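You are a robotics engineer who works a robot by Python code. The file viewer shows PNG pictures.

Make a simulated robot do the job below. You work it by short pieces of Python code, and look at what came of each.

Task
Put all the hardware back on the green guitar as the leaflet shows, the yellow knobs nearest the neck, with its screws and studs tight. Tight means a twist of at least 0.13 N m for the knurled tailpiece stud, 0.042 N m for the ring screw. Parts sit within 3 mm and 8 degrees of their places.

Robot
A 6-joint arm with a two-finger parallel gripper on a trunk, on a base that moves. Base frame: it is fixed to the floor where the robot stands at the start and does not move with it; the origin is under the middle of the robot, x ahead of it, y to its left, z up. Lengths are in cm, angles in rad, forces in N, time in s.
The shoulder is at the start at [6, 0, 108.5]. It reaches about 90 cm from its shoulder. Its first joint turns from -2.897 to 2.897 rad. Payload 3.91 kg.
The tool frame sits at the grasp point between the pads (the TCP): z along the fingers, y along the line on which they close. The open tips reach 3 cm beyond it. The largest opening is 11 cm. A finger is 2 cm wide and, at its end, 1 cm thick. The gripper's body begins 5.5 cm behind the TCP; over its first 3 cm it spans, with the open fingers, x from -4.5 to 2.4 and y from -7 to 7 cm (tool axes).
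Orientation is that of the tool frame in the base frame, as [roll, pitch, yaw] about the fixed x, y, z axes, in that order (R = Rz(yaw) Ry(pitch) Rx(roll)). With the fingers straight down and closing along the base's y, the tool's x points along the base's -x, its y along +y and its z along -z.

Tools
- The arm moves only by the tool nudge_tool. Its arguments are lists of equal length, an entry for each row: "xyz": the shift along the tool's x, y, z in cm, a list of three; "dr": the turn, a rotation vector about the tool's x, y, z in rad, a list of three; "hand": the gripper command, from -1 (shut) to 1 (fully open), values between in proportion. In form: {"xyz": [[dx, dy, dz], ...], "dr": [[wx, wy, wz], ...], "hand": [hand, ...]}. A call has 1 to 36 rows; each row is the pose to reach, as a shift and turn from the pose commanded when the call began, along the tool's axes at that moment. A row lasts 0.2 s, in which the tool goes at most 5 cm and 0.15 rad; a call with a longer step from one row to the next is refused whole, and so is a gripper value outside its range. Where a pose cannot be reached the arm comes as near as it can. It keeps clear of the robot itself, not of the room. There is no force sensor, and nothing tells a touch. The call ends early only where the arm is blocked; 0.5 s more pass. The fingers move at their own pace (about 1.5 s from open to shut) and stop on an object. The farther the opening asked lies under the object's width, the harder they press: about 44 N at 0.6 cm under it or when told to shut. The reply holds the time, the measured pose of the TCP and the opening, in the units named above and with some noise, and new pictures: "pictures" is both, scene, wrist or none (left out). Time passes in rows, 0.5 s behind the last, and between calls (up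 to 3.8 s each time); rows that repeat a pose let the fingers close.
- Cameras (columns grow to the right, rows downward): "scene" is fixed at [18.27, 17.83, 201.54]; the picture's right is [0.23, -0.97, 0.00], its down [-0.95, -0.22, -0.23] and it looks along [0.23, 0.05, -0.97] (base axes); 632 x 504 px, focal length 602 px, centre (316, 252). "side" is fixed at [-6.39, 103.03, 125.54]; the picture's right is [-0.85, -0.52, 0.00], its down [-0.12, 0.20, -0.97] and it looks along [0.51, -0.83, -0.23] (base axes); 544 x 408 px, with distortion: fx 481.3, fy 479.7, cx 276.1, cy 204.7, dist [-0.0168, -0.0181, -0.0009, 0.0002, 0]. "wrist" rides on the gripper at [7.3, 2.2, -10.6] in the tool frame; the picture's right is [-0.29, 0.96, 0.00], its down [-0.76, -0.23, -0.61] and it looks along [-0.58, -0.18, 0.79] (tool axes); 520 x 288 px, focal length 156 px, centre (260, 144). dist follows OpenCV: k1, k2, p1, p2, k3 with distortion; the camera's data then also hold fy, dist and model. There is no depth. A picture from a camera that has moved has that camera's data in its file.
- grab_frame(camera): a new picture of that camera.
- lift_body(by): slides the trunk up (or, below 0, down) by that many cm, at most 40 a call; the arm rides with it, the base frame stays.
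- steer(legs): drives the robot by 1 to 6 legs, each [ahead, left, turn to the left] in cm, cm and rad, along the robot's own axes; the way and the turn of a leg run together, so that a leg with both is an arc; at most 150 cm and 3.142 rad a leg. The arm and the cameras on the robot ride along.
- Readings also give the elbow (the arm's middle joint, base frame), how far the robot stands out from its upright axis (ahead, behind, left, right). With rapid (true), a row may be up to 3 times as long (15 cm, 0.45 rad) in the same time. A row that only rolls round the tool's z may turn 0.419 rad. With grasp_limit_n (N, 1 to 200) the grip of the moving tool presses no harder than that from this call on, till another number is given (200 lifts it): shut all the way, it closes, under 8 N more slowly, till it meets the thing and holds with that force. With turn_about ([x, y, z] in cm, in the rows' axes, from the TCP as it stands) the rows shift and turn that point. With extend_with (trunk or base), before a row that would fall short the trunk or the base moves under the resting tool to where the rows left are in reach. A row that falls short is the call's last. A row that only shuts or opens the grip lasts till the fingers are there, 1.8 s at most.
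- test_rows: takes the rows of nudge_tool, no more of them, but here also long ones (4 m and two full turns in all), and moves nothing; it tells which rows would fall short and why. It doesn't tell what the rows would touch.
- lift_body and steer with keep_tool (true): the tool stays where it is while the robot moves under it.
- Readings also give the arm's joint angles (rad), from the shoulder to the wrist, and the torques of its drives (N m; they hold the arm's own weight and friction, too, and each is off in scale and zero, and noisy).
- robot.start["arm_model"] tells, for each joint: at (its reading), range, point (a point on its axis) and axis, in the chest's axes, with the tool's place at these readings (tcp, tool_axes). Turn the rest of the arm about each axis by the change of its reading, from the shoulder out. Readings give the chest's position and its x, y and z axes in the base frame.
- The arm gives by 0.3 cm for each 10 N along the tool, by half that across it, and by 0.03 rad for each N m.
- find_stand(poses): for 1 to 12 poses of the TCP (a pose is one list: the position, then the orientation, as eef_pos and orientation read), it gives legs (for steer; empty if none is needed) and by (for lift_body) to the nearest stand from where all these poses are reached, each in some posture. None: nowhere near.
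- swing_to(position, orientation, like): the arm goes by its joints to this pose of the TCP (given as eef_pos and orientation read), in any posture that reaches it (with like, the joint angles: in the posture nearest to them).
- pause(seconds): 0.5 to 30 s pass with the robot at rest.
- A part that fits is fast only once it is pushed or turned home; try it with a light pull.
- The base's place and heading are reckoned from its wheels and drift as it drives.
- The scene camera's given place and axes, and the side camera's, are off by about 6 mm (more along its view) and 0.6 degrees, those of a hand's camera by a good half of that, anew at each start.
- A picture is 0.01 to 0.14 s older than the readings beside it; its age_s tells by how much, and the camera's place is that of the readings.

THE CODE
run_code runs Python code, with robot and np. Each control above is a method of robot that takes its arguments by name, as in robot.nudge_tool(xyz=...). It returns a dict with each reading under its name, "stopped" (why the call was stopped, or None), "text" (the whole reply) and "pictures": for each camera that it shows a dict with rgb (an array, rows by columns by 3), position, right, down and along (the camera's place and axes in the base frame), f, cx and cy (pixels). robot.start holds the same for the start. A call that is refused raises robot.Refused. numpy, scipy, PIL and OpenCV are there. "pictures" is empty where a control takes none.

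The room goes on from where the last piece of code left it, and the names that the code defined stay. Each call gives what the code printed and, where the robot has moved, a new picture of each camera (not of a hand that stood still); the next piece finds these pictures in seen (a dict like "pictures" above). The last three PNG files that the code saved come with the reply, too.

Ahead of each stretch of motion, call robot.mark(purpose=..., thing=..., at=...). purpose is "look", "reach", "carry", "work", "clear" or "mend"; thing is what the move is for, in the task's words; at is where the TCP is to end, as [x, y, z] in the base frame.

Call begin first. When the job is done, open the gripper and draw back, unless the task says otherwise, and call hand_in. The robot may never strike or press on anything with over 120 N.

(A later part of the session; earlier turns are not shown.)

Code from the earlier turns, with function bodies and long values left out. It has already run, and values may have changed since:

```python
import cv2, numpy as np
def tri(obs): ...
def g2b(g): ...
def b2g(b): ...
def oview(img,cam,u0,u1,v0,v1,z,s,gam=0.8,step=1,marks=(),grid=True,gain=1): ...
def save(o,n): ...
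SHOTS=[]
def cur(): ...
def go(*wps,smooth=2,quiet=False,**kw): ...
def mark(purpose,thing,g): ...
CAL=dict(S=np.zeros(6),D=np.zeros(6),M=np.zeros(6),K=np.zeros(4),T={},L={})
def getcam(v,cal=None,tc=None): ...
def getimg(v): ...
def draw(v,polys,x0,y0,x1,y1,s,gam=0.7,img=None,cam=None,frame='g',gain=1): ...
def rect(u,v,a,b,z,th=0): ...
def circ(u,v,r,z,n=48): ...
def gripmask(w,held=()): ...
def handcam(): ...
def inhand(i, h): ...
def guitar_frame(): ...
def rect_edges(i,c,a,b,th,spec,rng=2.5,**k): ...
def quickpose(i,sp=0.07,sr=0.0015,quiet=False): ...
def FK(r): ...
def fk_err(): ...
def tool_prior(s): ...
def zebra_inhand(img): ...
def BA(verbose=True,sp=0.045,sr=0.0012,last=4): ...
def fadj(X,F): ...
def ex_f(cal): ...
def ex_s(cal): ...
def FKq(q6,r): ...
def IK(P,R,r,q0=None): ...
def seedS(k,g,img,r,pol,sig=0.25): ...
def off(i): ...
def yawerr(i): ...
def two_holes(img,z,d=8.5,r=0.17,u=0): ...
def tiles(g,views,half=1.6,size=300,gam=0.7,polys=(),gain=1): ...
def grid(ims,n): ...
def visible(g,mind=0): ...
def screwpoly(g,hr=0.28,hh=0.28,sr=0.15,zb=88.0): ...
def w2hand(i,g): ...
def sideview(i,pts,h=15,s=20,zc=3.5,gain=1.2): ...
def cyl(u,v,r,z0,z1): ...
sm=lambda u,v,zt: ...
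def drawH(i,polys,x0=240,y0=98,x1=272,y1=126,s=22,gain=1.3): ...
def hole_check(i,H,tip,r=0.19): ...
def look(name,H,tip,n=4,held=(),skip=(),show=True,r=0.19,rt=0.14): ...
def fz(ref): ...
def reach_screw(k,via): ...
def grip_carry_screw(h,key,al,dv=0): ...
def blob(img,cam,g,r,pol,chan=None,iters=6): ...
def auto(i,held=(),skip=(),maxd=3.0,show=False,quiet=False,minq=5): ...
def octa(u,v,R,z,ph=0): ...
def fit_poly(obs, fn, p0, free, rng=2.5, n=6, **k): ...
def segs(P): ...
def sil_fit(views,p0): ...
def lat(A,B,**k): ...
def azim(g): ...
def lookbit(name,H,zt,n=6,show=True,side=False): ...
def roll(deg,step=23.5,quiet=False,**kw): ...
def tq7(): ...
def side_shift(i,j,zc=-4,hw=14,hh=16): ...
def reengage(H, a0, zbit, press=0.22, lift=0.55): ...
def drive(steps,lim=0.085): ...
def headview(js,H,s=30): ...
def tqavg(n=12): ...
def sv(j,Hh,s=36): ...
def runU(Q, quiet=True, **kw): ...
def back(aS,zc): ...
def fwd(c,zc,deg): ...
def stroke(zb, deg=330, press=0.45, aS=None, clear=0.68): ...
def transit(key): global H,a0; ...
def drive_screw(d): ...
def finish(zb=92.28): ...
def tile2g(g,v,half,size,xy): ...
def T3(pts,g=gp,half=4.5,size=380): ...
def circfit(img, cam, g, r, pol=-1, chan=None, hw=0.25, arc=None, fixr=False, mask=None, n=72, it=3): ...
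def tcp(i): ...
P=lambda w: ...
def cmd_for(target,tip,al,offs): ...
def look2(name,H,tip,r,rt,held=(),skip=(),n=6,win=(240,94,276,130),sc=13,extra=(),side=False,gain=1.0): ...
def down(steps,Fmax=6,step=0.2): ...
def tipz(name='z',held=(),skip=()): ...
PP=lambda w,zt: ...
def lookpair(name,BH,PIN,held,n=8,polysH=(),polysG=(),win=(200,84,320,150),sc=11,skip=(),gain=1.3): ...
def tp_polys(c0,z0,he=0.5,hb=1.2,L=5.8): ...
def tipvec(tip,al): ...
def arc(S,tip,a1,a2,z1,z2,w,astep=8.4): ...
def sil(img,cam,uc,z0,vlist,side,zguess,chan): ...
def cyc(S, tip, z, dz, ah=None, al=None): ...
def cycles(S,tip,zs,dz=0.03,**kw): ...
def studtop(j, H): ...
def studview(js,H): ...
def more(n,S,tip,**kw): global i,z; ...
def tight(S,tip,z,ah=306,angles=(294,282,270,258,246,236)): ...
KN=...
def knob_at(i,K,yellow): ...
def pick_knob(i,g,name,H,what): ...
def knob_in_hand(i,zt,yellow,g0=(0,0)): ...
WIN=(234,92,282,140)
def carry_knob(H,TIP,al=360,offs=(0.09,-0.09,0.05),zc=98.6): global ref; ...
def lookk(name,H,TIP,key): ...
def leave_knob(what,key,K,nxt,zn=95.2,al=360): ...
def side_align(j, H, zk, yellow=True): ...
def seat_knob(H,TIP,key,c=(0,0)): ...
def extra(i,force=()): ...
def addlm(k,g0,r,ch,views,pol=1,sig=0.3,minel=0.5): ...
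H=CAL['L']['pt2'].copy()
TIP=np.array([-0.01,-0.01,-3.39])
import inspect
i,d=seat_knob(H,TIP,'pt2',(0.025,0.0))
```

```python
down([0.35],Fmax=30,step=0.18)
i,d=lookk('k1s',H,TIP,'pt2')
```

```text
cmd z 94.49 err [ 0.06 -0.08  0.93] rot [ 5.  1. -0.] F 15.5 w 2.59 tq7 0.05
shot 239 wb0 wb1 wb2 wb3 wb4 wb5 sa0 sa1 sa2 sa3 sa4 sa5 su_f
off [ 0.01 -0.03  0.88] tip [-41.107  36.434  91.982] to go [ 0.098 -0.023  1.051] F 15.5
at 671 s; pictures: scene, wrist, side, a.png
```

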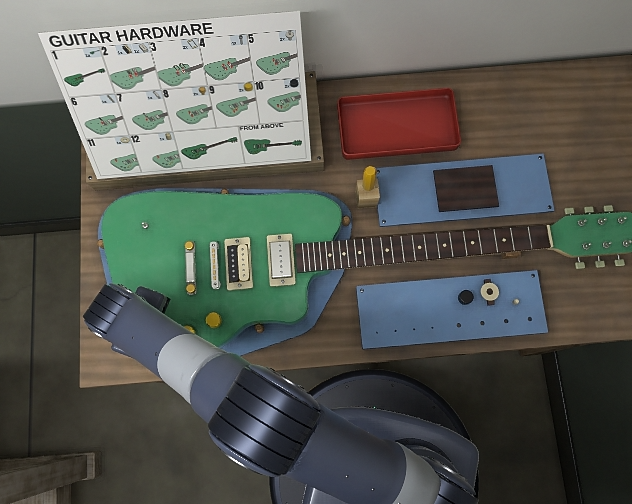

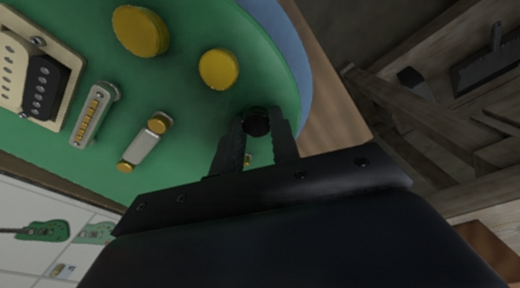

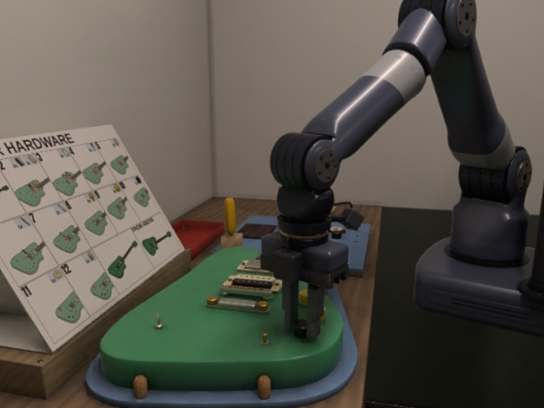

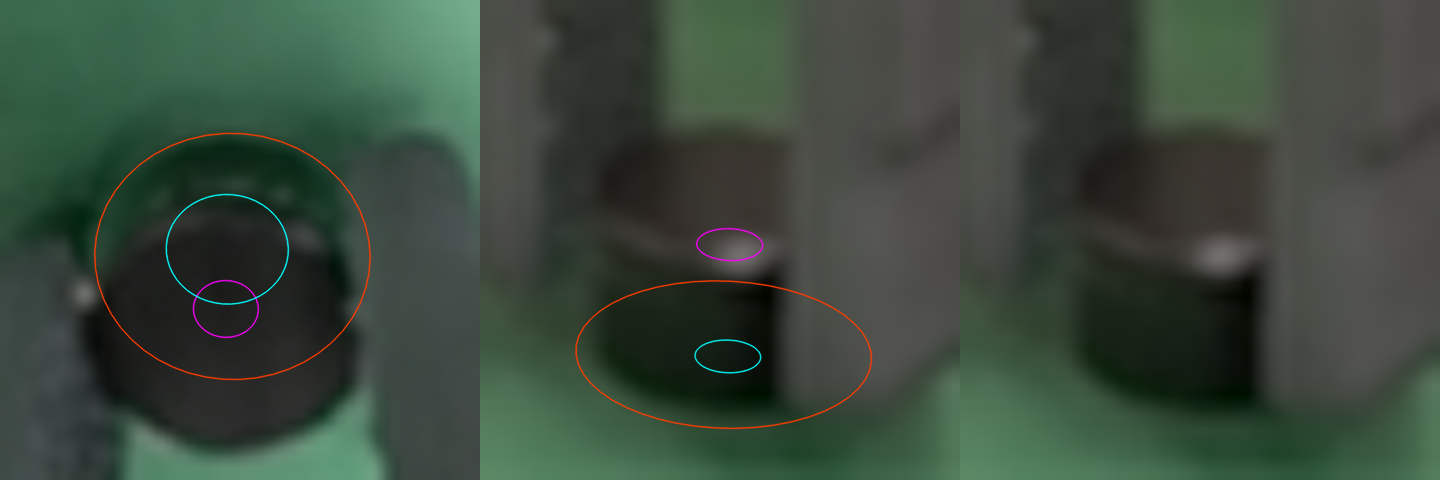

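```python
jp,i,g=leave_knob('black knob','pt2',KN['k2'],'black knob')
```

```text
t677.1 g [16.43 38.46 93.44] err [ 0.28 -0.07  0.19] rot [-1. -4.  1.] al 360.0 w 3.88 tq [0.63, -12.91, -0.34, -3.59, 0.0, -0.02, 0.05] ch 108.47 
shot 241 d6 d7
[16.2003 38.3209 89.28  ] 1.3439896713221844 0.012255777685841726 tips [16.277 38.468 90.478] off [ 0.12 -0.06  0.23]
at 677 s; pictures: scene, wrist, side, a.png
```

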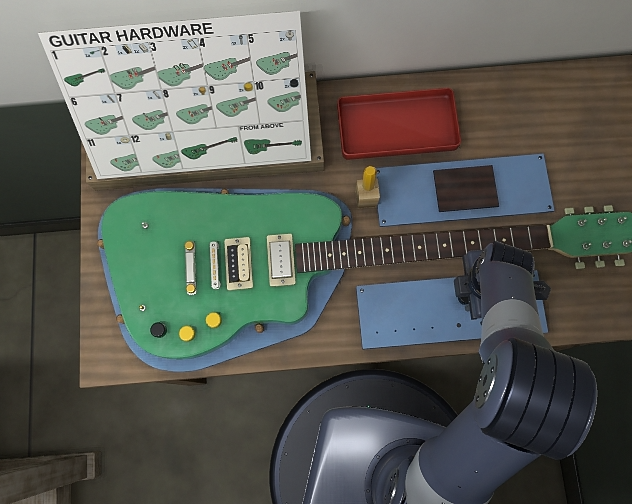

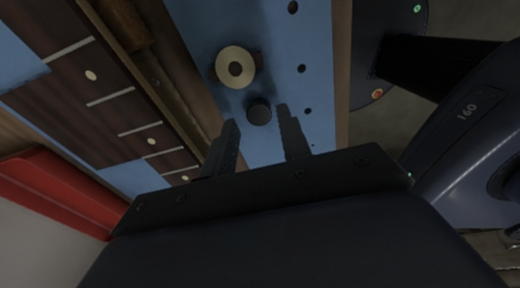

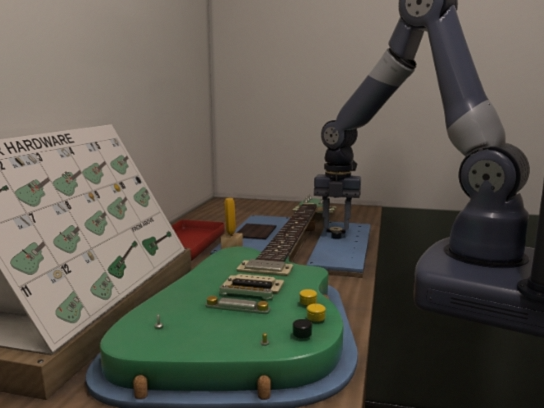

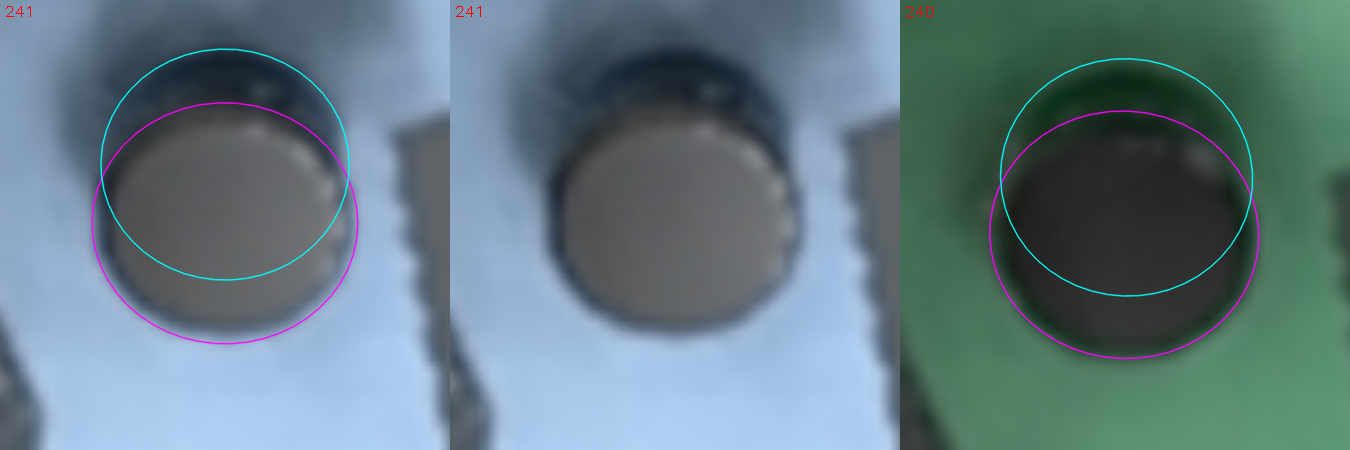

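```python
H=np.array([-44.15,40.87,93.02])
print(CAL['L']['pt3'])
ib,j,zt=pick_knob(i,g,'k2',H,'black knob')
a,b=knob_in_hand(j,zt,False)
im=drawH(j,[circ(a[0],a[1],1.35,a[2]),circ(b[0],b[1],1.35,b[2])],*WIN,10,gain=2);save(np.hstack([im,drawH(j,[],*WIN,10,gain=2)]),'a.png')
```

```text
[-44.1773  40.8591  92.973 ]
t679.0 g [16.16 38.35 91.4 ] err [ 0.07 -0.07  0.18] rot [-1. -4.  1.] al 360.0 w 2.61 tq [1.42, -12.87, -0.34, -2.87, 0.1, 0.08, -0.04] ch 108.48 
shot 242 d6 d7
[ 0.11 -0.01  0.17] top in hand -2.01
t680.6 g [15.74 38.35 95.62] err [-0.05 -0.07  0.1 ] rot [-2. -4.  1.] al 360.0 w 2.61 tq [1.42, -11.41, -0.43, -4.41, 0.15, 0.09, -0.04] ch 108.47 
top [ 0.009 -0.021 -2.108] 0.012 bottom [ 0.021 -0.019 -3.408] 0.014
at 681 s; pictures: scene, wrist, side, a.png
```

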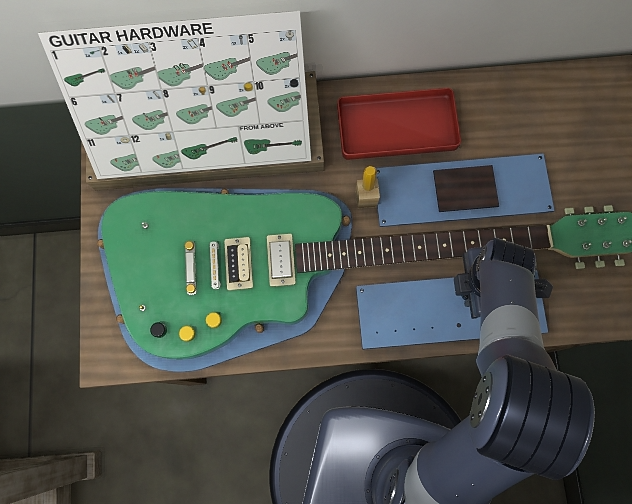

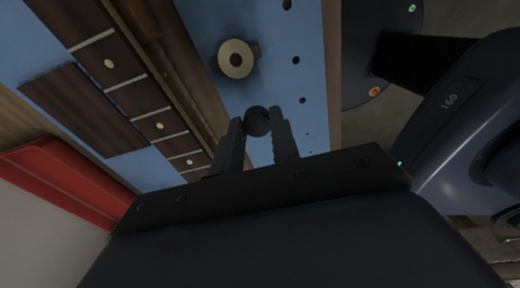

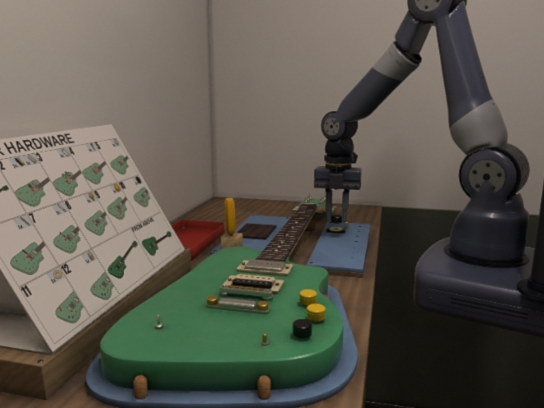

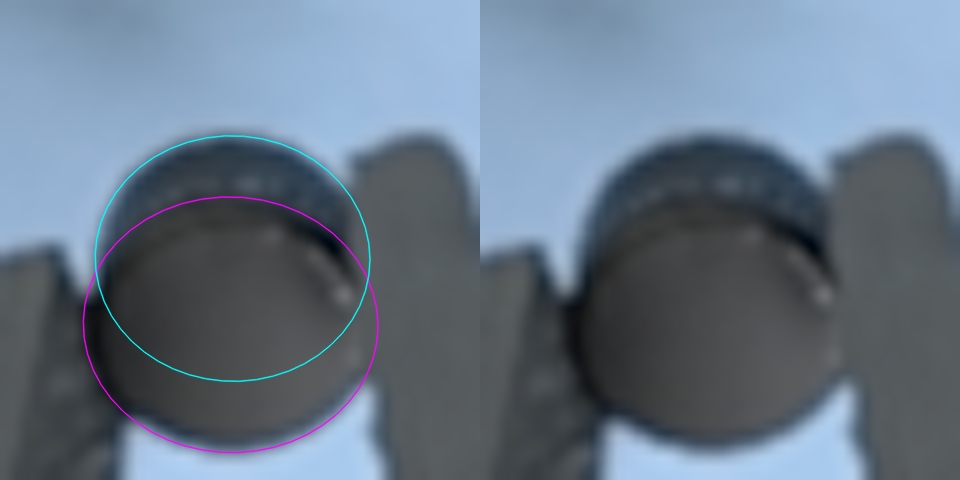

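```python
TIP=np.array([-0.01,-0.01,-3.41])
carry_knob(H,TIP,al=315,offs=(0.1,-0.04,0.1),zc=99.2)
i,d=lookk('k2d',H,TIP,'pt3'); print(side_align(i,H,94.0,False))
```

```text
t685.2 g [-44.17  40.94  96.86] err [0.09 0.03 0.2 ] rot [-0.  0.  5.] al 315.0 w 2.61 tq [1.17, -21.13, -0.36, -6.04, 0.15, 0.0, -0.03] ch 108.46 
shot 244 wb0 wb1 wb2 wb3 wb4 wb5 sa0 sa1 su_f su_n
off [-0.   -0.    0.16] tip [-44.252  40.905  93.406] to go [ 0.102 -0.035 -0.386] F 0.0
(np.float64(0.275), np.float64(-0.105))
at 685 s; pictures: scene, wrist, side, a.png
```

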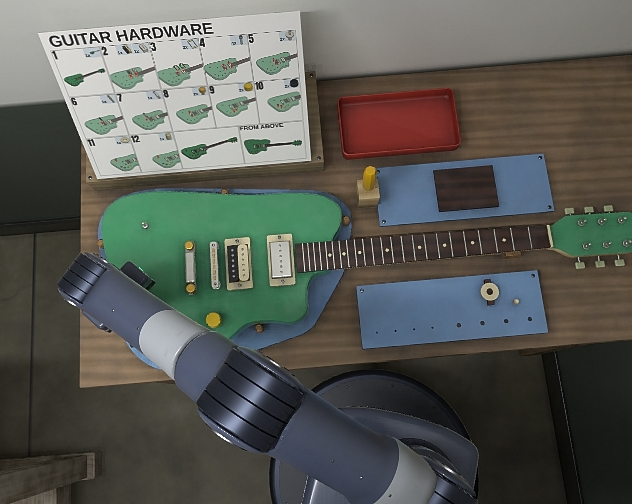

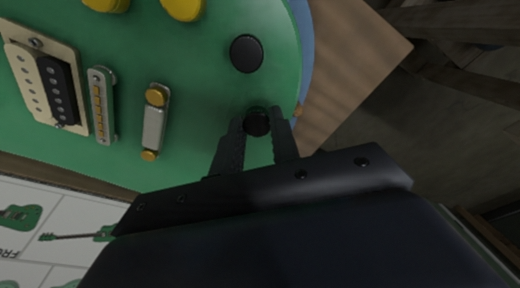

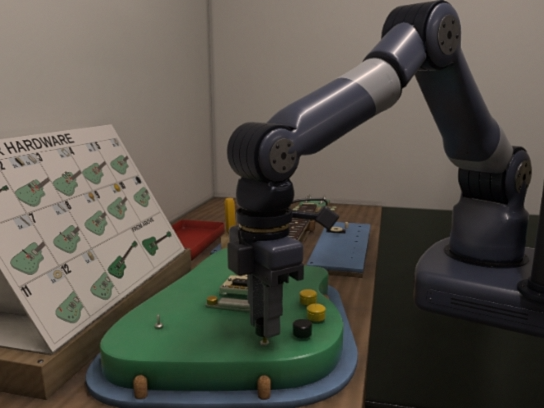

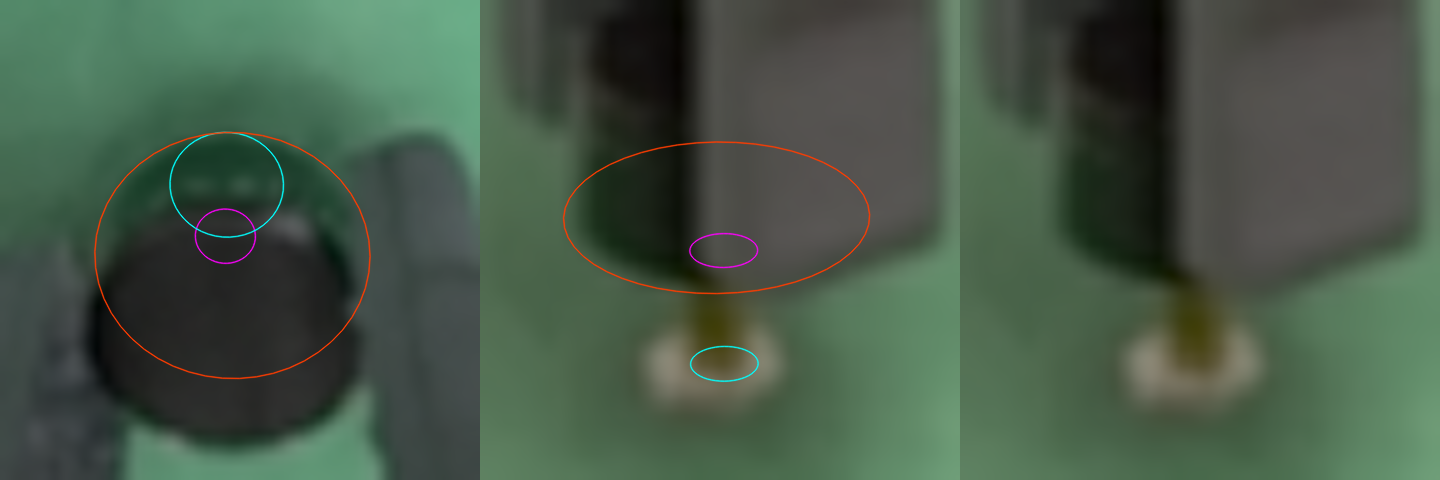

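```python
go(dict(d=(0.07,-0.01,-0.22)),smooth=1,quiet=True)
i,d=lookk('k2e',H,TIP,'pt3')
```

```text
shot 245 wb0 wb1 wb2 wb3 wb4 wb5 sa0 sa1 sa2 su_f su_n
off [ 0.04 -0.09  0.17] tip [-44.14   40.81   93.203] to go [-0.01   0.06  -0.183] F -0.1
at 686 s; pictures: scene, wrist, side, a.png
```

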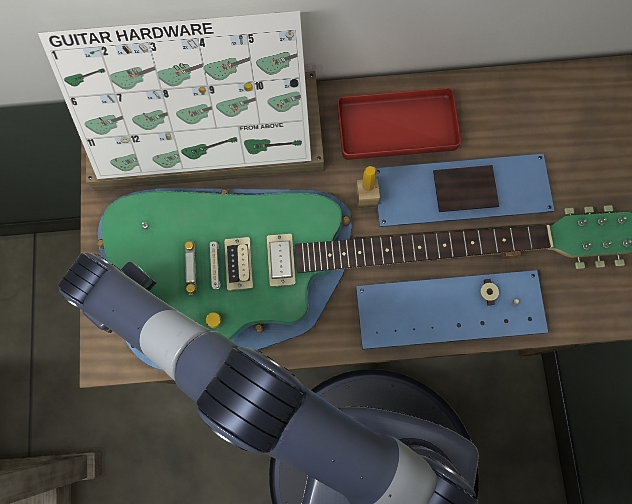

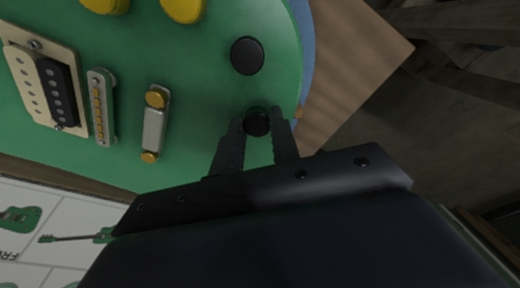

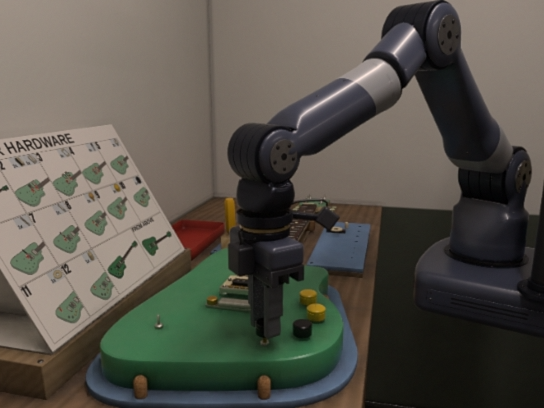

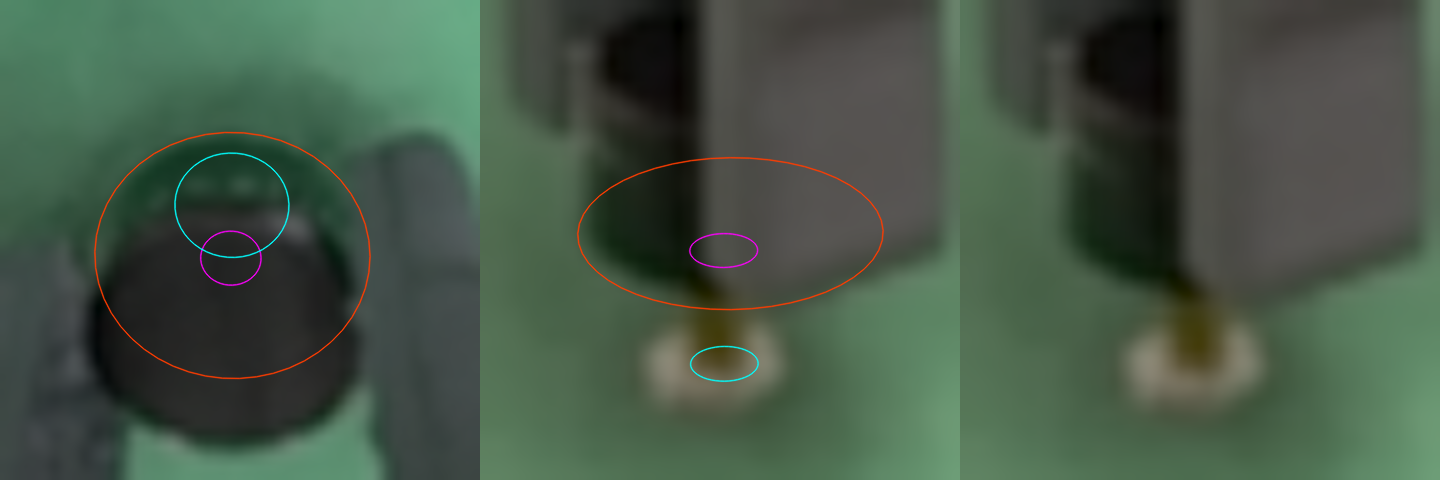

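```python
mark('work','black knob',[H[0],H[1],95.0])
i,d=seat_knob(H,TIP,'pt3',(0.0,0.05))
```

```text
F 1.0 [-0.  3.  5.]
cmd z 95.43 err [ 0.11 -0.03  0.17] rot [1. 2. 5.] F 1.6 w 2.61 tq7 0.05
cmd z 94.83 err [ 0.06 -0.08  0.58] rot [2. 1. 5.] F 8.5 w 2.61 tq7 -0.03
cmd z 94.53 err [ 0.07 -0.09  0.89] rot [4. 3. 5.] F 16.8 w 2.61 tq7 0.06
shot 246 wb0 wb1 wb2 wb3 wb4 wb5 sa0 sa1 su_f su_n
off [ 0.04 -0.02  0.91] tip [-44.156  40.942  92.029] to go [ 0.006 -0.072  0.991] F 16.8
at 689 s; pictures: scene, wrist, side, a.png
```

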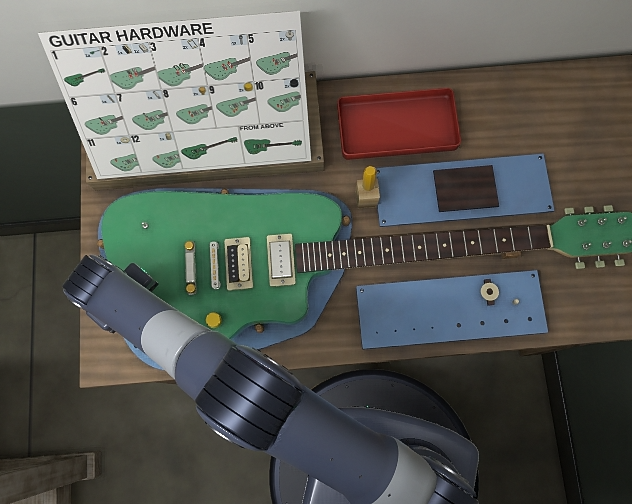

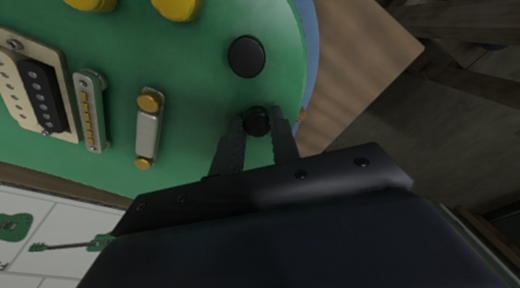

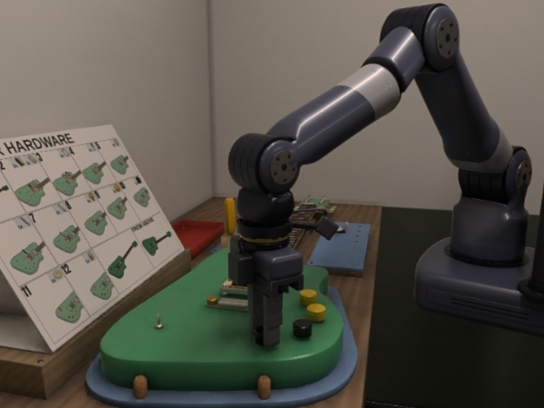

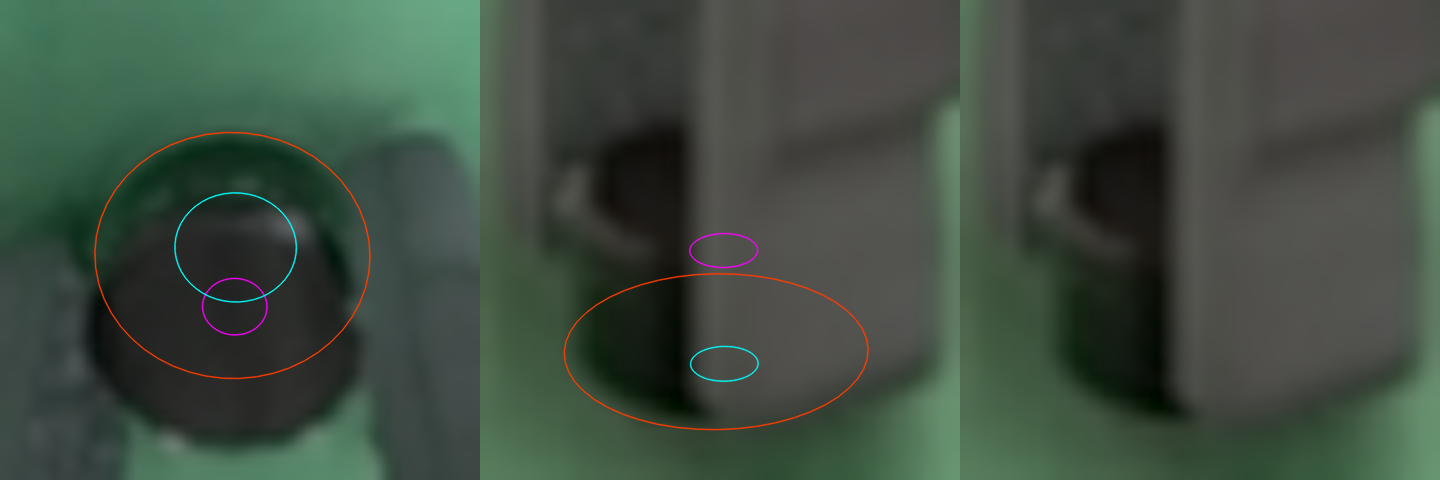

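```python
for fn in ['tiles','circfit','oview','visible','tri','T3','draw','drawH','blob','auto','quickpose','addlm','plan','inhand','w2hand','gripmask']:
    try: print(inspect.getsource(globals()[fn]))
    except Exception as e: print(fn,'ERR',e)
W=np.array([20.88,39.01,88.9])
print(visible(W))
save(np.vstack([np.hstack(tiles(W,[241,242,243,150],3.5,400,gain=1.6)),np.hstack(tiles(W,[151,152,174,176],3.5,400,gain=1.6))]),'a.png')
```

```text
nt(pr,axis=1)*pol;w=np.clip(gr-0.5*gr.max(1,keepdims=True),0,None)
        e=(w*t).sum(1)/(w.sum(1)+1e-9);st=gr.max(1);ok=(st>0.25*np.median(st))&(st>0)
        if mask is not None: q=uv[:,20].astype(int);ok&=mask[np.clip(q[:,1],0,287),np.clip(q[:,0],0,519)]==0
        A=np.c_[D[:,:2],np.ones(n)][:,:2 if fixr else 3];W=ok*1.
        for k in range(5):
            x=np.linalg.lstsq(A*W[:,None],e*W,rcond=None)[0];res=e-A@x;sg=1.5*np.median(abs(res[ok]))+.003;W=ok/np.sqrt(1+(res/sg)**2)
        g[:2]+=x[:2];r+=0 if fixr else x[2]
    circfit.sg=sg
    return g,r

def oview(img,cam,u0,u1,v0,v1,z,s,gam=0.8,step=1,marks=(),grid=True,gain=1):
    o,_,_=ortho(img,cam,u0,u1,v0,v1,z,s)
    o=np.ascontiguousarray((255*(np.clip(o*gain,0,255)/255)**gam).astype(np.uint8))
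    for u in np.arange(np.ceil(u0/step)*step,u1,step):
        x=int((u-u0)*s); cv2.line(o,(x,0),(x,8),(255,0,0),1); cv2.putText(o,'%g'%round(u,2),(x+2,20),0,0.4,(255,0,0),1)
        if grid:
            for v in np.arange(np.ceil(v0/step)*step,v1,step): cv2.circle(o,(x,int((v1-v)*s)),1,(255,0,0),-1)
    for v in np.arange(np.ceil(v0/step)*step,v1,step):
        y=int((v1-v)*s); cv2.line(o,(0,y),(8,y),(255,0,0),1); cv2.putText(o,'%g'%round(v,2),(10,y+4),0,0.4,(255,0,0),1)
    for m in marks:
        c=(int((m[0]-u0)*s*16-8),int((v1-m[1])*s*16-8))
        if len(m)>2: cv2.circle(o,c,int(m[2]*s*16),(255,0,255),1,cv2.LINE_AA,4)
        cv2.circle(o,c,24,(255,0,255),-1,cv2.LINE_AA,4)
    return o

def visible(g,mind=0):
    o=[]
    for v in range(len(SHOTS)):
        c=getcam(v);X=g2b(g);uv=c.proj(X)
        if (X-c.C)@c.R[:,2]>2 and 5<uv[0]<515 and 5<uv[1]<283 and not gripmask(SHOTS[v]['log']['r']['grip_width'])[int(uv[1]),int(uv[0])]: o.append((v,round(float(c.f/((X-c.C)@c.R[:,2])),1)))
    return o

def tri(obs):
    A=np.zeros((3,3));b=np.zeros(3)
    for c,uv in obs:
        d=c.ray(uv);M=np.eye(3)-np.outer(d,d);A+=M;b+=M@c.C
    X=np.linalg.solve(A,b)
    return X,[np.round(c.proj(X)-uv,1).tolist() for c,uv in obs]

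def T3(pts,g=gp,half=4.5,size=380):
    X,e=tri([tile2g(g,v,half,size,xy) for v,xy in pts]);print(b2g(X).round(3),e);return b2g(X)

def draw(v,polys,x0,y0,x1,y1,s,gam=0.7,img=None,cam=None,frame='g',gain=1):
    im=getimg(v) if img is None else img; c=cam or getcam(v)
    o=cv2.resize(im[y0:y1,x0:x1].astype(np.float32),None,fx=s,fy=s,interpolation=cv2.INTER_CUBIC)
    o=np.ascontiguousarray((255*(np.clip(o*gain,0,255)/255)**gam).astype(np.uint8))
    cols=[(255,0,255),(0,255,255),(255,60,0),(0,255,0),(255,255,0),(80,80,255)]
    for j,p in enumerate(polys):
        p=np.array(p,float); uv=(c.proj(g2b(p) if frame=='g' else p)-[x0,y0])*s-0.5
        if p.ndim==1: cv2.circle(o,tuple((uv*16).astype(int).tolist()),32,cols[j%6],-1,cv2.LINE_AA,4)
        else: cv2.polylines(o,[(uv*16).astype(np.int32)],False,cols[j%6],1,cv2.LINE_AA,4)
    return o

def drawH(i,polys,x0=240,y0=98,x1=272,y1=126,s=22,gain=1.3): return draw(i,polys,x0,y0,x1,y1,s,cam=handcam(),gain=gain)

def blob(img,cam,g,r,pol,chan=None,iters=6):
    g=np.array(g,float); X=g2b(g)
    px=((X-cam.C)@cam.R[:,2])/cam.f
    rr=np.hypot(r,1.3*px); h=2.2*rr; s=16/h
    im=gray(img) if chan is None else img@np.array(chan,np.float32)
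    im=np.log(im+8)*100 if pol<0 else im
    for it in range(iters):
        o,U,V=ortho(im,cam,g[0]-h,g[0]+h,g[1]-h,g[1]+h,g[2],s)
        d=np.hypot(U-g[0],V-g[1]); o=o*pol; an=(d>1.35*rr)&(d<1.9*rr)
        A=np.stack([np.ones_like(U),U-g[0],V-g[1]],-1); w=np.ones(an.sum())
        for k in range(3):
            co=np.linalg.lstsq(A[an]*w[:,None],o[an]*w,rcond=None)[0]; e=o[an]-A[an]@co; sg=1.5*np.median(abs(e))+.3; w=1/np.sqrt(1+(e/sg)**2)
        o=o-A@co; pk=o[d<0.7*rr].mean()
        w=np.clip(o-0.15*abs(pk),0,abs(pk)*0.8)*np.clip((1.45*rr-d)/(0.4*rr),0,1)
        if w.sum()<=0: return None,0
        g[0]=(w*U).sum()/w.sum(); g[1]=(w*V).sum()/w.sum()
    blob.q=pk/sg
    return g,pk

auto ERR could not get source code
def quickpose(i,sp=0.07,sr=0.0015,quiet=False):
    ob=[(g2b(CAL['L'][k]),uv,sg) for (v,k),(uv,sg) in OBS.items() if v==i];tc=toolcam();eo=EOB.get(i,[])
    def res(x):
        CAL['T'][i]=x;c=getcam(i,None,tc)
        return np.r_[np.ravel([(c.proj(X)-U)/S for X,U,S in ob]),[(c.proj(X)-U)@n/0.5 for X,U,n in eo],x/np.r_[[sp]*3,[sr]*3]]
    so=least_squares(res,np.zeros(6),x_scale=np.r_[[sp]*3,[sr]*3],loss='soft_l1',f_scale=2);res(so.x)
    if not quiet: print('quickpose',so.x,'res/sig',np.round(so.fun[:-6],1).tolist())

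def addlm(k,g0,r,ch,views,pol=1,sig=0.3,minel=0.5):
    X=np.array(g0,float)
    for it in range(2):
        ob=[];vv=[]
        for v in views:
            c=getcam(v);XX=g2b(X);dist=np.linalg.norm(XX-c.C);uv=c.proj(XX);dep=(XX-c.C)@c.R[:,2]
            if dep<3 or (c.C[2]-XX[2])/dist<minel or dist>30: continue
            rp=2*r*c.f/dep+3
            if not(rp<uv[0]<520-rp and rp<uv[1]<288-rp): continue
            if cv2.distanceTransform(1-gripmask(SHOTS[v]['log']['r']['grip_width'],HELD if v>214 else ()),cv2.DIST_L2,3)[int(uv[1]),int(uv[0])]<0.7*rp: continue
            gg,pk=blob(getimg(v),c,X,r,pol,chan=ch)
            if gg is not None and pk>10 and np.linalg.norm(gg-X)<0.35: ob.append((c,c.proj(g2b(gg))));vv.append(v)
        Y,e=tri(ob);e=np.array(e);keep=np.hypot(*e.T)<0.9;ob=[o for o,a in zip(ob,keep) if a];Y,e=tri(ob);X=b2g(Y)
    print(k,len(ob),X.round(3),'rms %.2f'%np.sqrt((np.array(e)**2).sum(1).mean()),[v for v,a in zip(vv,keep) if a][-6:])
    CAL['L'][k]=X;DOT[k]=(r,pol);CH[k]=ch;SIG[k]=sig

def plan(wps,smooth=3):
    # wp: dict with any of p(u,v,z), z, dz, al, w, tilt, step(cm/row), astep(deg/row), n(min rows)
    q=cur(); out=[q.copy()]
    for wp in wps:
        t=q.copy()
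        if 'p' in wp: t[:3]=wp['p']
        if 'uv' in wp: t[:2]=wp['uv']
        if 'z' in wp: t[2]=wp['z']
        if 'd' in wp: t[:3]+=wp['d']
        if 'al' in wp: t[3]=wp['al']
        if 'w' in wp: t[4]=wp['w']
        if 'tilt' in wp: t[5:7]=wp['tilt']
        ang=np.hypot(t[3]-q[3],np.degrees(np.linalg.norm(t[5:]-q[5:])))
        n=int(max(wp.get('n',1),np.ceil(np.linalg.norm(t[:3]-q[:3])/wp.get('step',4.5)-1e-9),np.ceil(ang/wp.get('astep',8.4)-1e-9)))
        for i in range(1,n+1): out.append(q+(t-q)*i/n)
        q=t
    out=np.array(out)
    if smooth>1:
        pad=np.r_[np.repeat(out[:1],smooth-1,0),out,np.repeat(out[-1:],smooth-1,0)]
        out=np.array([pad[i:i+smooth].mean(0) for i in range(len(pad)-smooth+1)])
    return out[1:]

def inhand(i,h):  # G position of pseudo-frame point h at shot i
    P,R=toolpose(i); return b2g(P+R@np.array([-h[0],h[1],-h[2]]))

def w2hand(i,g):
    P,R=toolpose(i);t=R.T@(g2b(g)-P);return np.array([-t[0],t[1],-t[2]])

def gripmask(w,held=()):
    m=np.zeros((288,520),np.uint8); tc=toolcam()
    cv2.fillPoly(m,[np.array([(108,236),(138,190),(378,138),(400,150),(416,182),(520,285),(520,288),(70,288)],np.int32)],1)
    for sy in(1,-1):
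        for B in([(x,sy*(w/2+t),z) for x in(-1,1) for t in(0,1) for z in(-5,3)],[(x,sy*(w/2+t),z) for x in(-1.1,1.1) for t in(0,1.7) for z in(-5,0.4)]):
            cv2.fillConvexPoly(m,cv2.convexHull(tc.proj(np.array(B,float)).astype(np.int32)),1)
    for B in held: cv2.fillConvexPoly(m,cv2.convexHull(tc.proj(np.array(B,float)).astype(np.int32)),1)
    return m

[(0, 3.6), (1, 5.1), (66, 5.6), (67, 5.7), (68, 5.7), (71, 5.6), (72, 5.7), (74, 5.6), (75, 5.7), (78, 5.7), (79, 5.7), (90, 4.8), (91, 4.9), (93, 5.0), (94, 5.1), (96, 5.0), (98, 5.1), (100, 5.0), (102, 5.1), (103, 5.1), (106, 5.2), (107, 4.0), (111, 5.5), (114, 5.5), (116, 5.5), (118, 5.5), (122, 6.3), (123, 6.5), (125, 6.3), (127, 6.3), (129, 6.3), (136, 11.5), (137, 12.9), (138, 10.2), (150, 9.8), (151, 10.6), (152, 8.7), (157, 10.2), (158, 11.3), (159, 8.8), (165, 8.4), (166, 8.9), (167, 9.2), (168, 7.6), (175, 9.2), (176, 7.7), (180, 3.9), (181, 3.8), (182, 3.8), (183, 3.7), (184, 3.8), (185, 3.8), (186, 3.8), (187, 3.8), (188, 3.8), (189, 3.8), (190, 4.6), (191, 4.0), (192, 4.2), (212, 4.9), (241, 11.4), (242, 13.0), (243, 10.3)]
at 689 s; pictures: a.png
```

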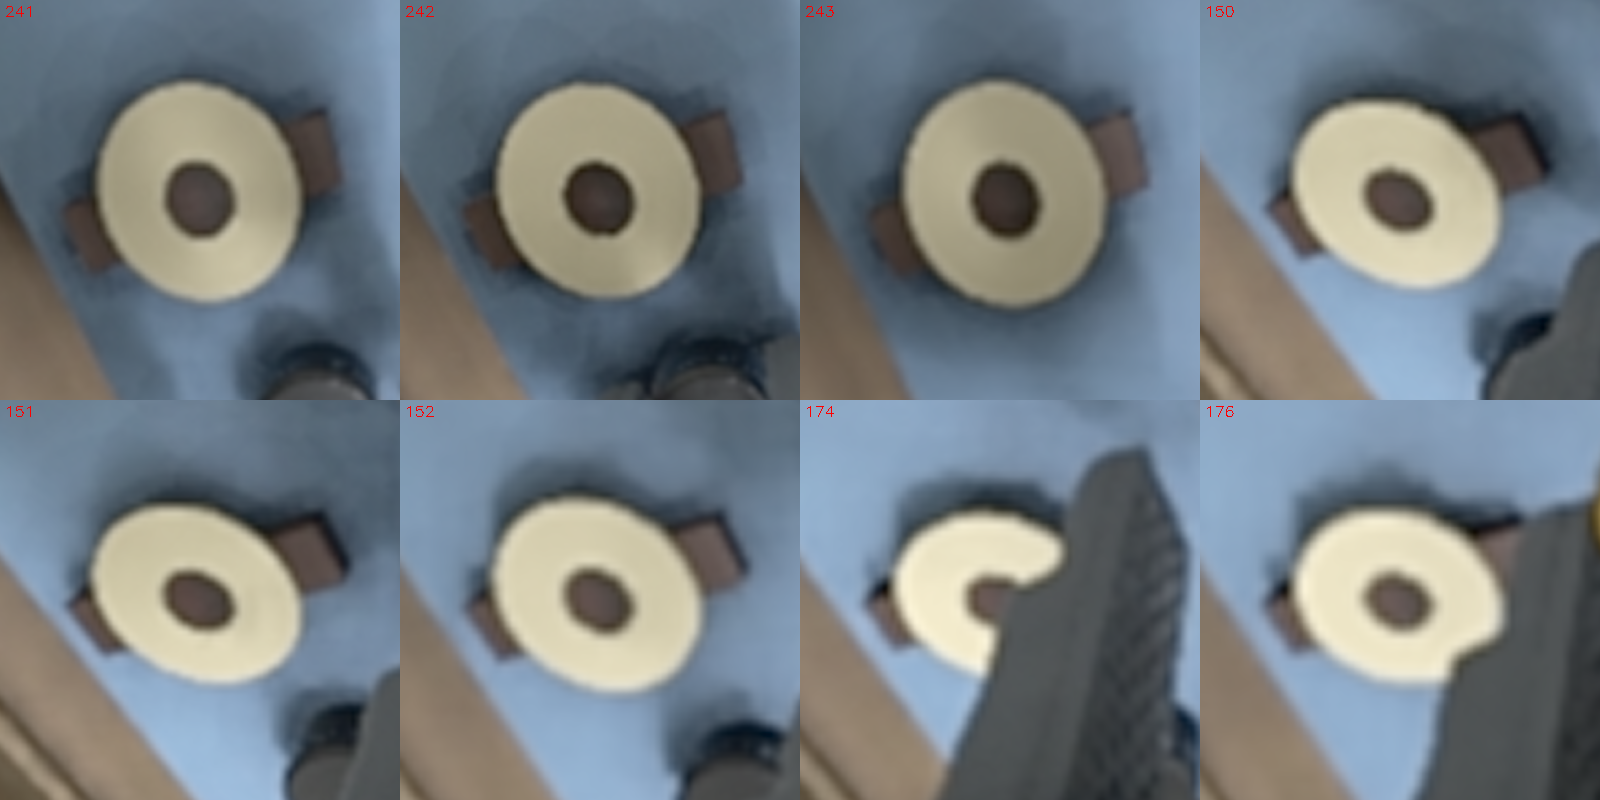

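```python
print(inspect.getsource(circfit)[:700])
vs=[136,137,138,150,151,152,157,158,159,165,166,167,168,241,242,243]
X=W.copy()
for it in range(2):
    ob=[];rr=[]
    for v in vs:
        c=getcam(v);m=gripmask(SHOTS[v]['log']['r']['grip_width']+0.2)
        g1,r1=circfit(getimg(v),c,X,1.75,pol=-1,chan=[0.7,0.3,0],mask=m);s1=circfit.sg
        g2,r2=circfit(getimg(v),c,X,0.62,pol=1,chan=[0.5,0.5,0],mask=m);s2=circfit.sg
        if it: print(v,g1.round(2),round(r1,3),round(s1,3),g2.round(2),round(r2,3),round(s2,3),b2g(c.C).round(1))
        ob.append((c,c.proj(g2b(g1))))
    Y,e=tri(ob);X=b2g(Y);print(X,e)
W=X
```

```text
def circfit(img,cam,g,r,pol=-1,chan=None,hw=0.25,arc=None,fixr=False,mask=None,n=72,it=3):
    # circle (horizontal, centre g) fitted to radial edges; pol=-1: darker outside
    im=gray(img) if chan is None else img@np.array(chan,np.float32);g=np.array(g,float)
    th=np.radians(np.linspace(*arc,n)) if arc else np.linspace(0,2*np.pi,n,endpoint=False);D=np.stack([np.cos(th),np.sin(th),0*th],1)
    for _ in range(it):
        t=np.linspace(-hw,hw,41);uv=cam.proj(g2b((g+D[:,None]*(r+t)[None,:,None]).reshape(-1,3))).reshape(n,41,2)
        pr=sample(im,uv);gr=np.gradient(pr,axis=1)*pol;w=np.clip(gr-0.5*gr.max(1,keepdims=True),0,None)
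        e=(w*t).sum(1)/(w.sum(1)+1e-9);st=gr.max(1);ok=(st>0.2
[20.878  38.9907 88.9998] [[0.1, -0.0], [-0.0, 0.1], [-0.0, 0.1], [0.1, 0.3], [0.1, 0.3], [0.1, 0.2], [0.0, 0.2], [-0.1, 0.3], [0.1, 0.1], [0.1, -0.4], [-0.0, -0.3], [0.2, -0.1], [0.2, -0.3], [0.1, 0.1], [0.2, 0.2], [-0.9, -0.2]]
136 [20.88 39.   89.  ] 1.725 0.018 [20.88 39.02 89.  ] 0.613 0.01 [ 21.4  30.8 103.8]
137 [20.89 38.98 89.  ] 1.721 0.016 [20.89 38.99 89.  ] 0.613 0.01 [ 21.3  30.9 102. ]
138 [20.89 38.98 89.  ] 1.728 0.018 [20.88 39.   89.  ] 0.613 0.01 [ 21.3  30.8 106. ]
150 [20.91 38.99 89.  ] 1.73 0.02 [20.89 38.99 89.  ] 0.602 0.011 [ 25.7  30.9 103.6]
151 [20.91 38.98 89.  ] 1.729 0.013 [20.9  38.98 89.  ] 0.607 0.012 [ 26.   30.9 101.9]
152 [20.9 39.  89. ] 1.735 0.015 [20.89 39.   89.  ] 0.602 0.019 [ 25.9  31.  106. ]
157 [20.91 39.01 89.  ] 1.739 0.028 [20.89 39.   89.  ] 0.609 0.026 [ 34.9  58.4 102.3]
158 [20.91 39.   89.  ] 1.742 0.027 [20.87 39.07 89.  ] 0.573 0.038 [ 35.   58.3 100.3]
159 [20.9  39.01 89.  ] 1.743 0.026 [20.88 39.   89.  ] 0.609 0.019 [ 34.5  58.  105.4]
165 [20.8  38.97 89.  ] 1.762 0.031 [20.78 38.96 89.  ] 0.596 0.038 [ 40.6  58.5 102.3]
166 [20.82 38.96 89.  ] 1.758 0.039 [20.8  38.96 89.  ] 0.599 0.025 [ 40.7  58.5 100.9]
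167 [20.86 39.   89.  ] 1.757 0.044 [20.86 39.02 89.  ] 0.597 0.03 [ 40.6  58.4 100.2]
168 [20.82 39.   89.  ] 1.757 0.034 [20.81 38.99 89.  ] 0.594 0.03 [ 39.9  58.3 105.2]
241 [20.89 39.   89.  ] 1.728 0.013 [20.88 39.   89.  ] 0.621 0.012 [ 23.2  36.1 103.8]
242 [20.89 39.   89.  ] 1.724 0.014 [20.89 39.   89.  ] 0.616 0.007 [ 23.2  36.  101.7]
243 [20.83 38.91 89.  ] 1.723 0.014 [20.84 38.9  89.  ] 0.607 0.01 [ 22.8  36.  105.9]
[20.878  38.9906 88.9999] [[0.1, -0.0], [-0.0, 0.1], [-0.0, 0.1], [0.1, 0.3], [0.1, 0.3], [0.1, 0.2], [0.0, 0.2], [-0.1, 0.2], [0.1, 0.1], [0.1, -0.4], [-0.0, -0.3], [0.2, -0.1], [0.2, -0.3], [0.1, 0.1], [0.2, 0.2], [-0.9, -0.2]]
at 689 s; pictures: none, as the robot has not moved
```

```python
W=np.array([20.885,38.995,89.0])
PL=[circ(W[0],W[1],1.725,89.0),rect(W[0],W[1],0.6,2.5,88.85)]
t=tiles(W,[158,167,157,123,127,107],3.2,500,gain=1.4)
save(np.vstack([np.hstack(t[:3]),np.hstack(t[3:])]),'a.png')
o=[oview(getimg(v),getcam(v),17,29,34,44,88.85,50,gain=1.5) for v in(242,151)]
save(np.hstack(o),'b.png')
s=SHOTS[246]['side'];uv=getcam('D').proj(g2b(W)).astype(int)
k=[j for j in range(225,247) if 'side' in SHOTS[j]];print(k)
ims=[draw('D',[],uv[0]-20,uv[1]-15,uv[0]+20,uv[1]+15,16,img=SHOTS[j]['side'],gain=1.2) for j in (246,239)]
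save(np.hstack(ims),'c.png')
```

```text
[225, 226, 227, 228, 229, 230, 231, 232, 233, 234, 235, 236, 237, 238, 239, 240, 241, 242, 243, 244, 245, 246]
at 689 s; pictures: a.png, b.png, c.png
```

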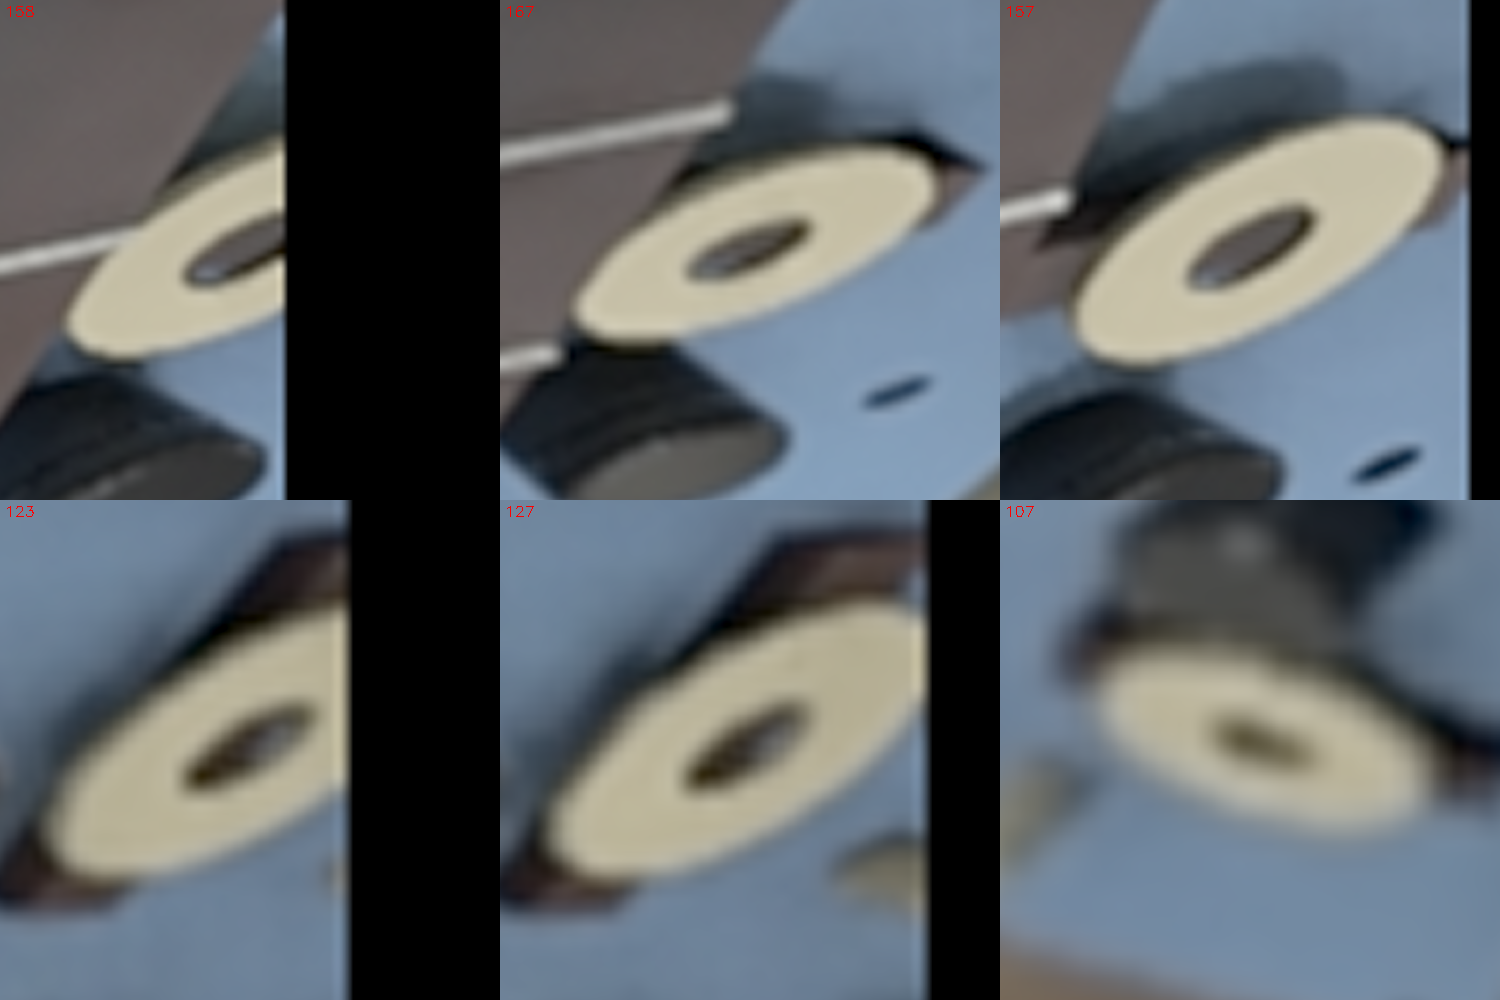

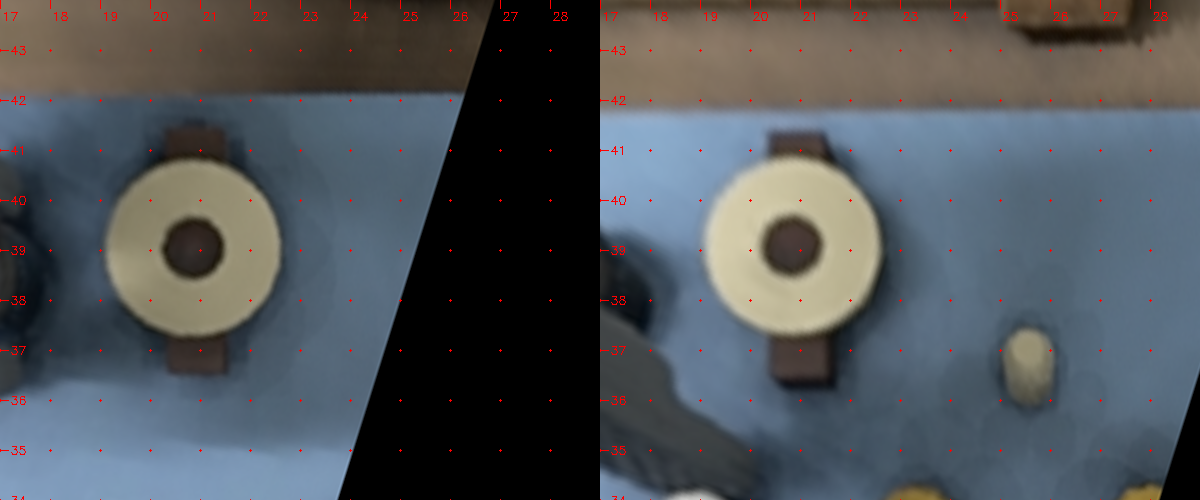

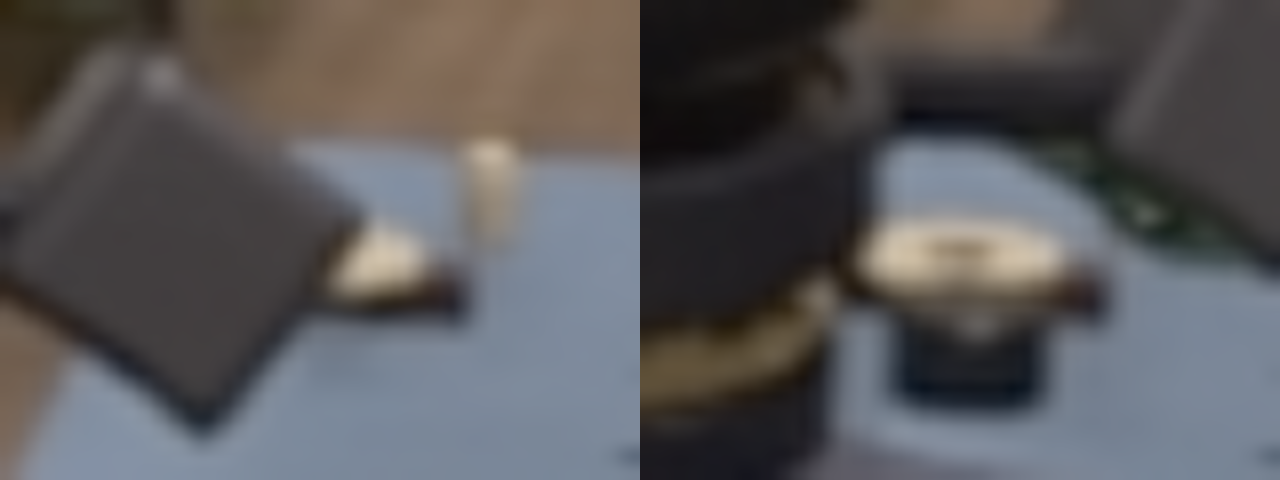

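```python
LV=CAL['L']['lev'].copy();print(LV)
vv=sorted(visible(LV+[0,0,-1]),key=lambda x:-x[1]);print(vv[:40])
g=LV+[0,0,-1.0]
t=tiles(g,[v for v,_ in vv[:11]]+['D'],2.0,380,gain=1.3)
save(np.vstack([np.hstack(t[:4]),np.hstack(t[4:8]),np.hstack(t[8:])]),'a.png')
```

```text
[-43.3717  56.6793  93.5609]
[(187, 13.1), (188, 13.1), (189, 13.1), (182, 13.0), (184, 13.0), (185, 13.0), (186, 13.0), (181, 12.9), (183, 12.9), (191, 12.6), (180, 12.5), (190, 11.8), (45, 10.9), (44, 10.3), (192, 10.2), (43, 10.1), (205, 10.1), (206, 10.1), (207, 10.1), (208, 10.1), (201, 10.0), (202, 10.0), (203, 10.0), (204, 10.0), (200, 9.9), (199, 9.5), (106, 9.0), (103, 8.9), (94, 8.8), (100, 8.7), (93, 8.6), (102, 8.6), (96, 8.5), (98, 8.5), (120, 8.5), (72, 7.9), (79, 7.9), (67, 7.8), (68, 7.8), (74, 7.8)]
at 689 s; pictures: a.png
```

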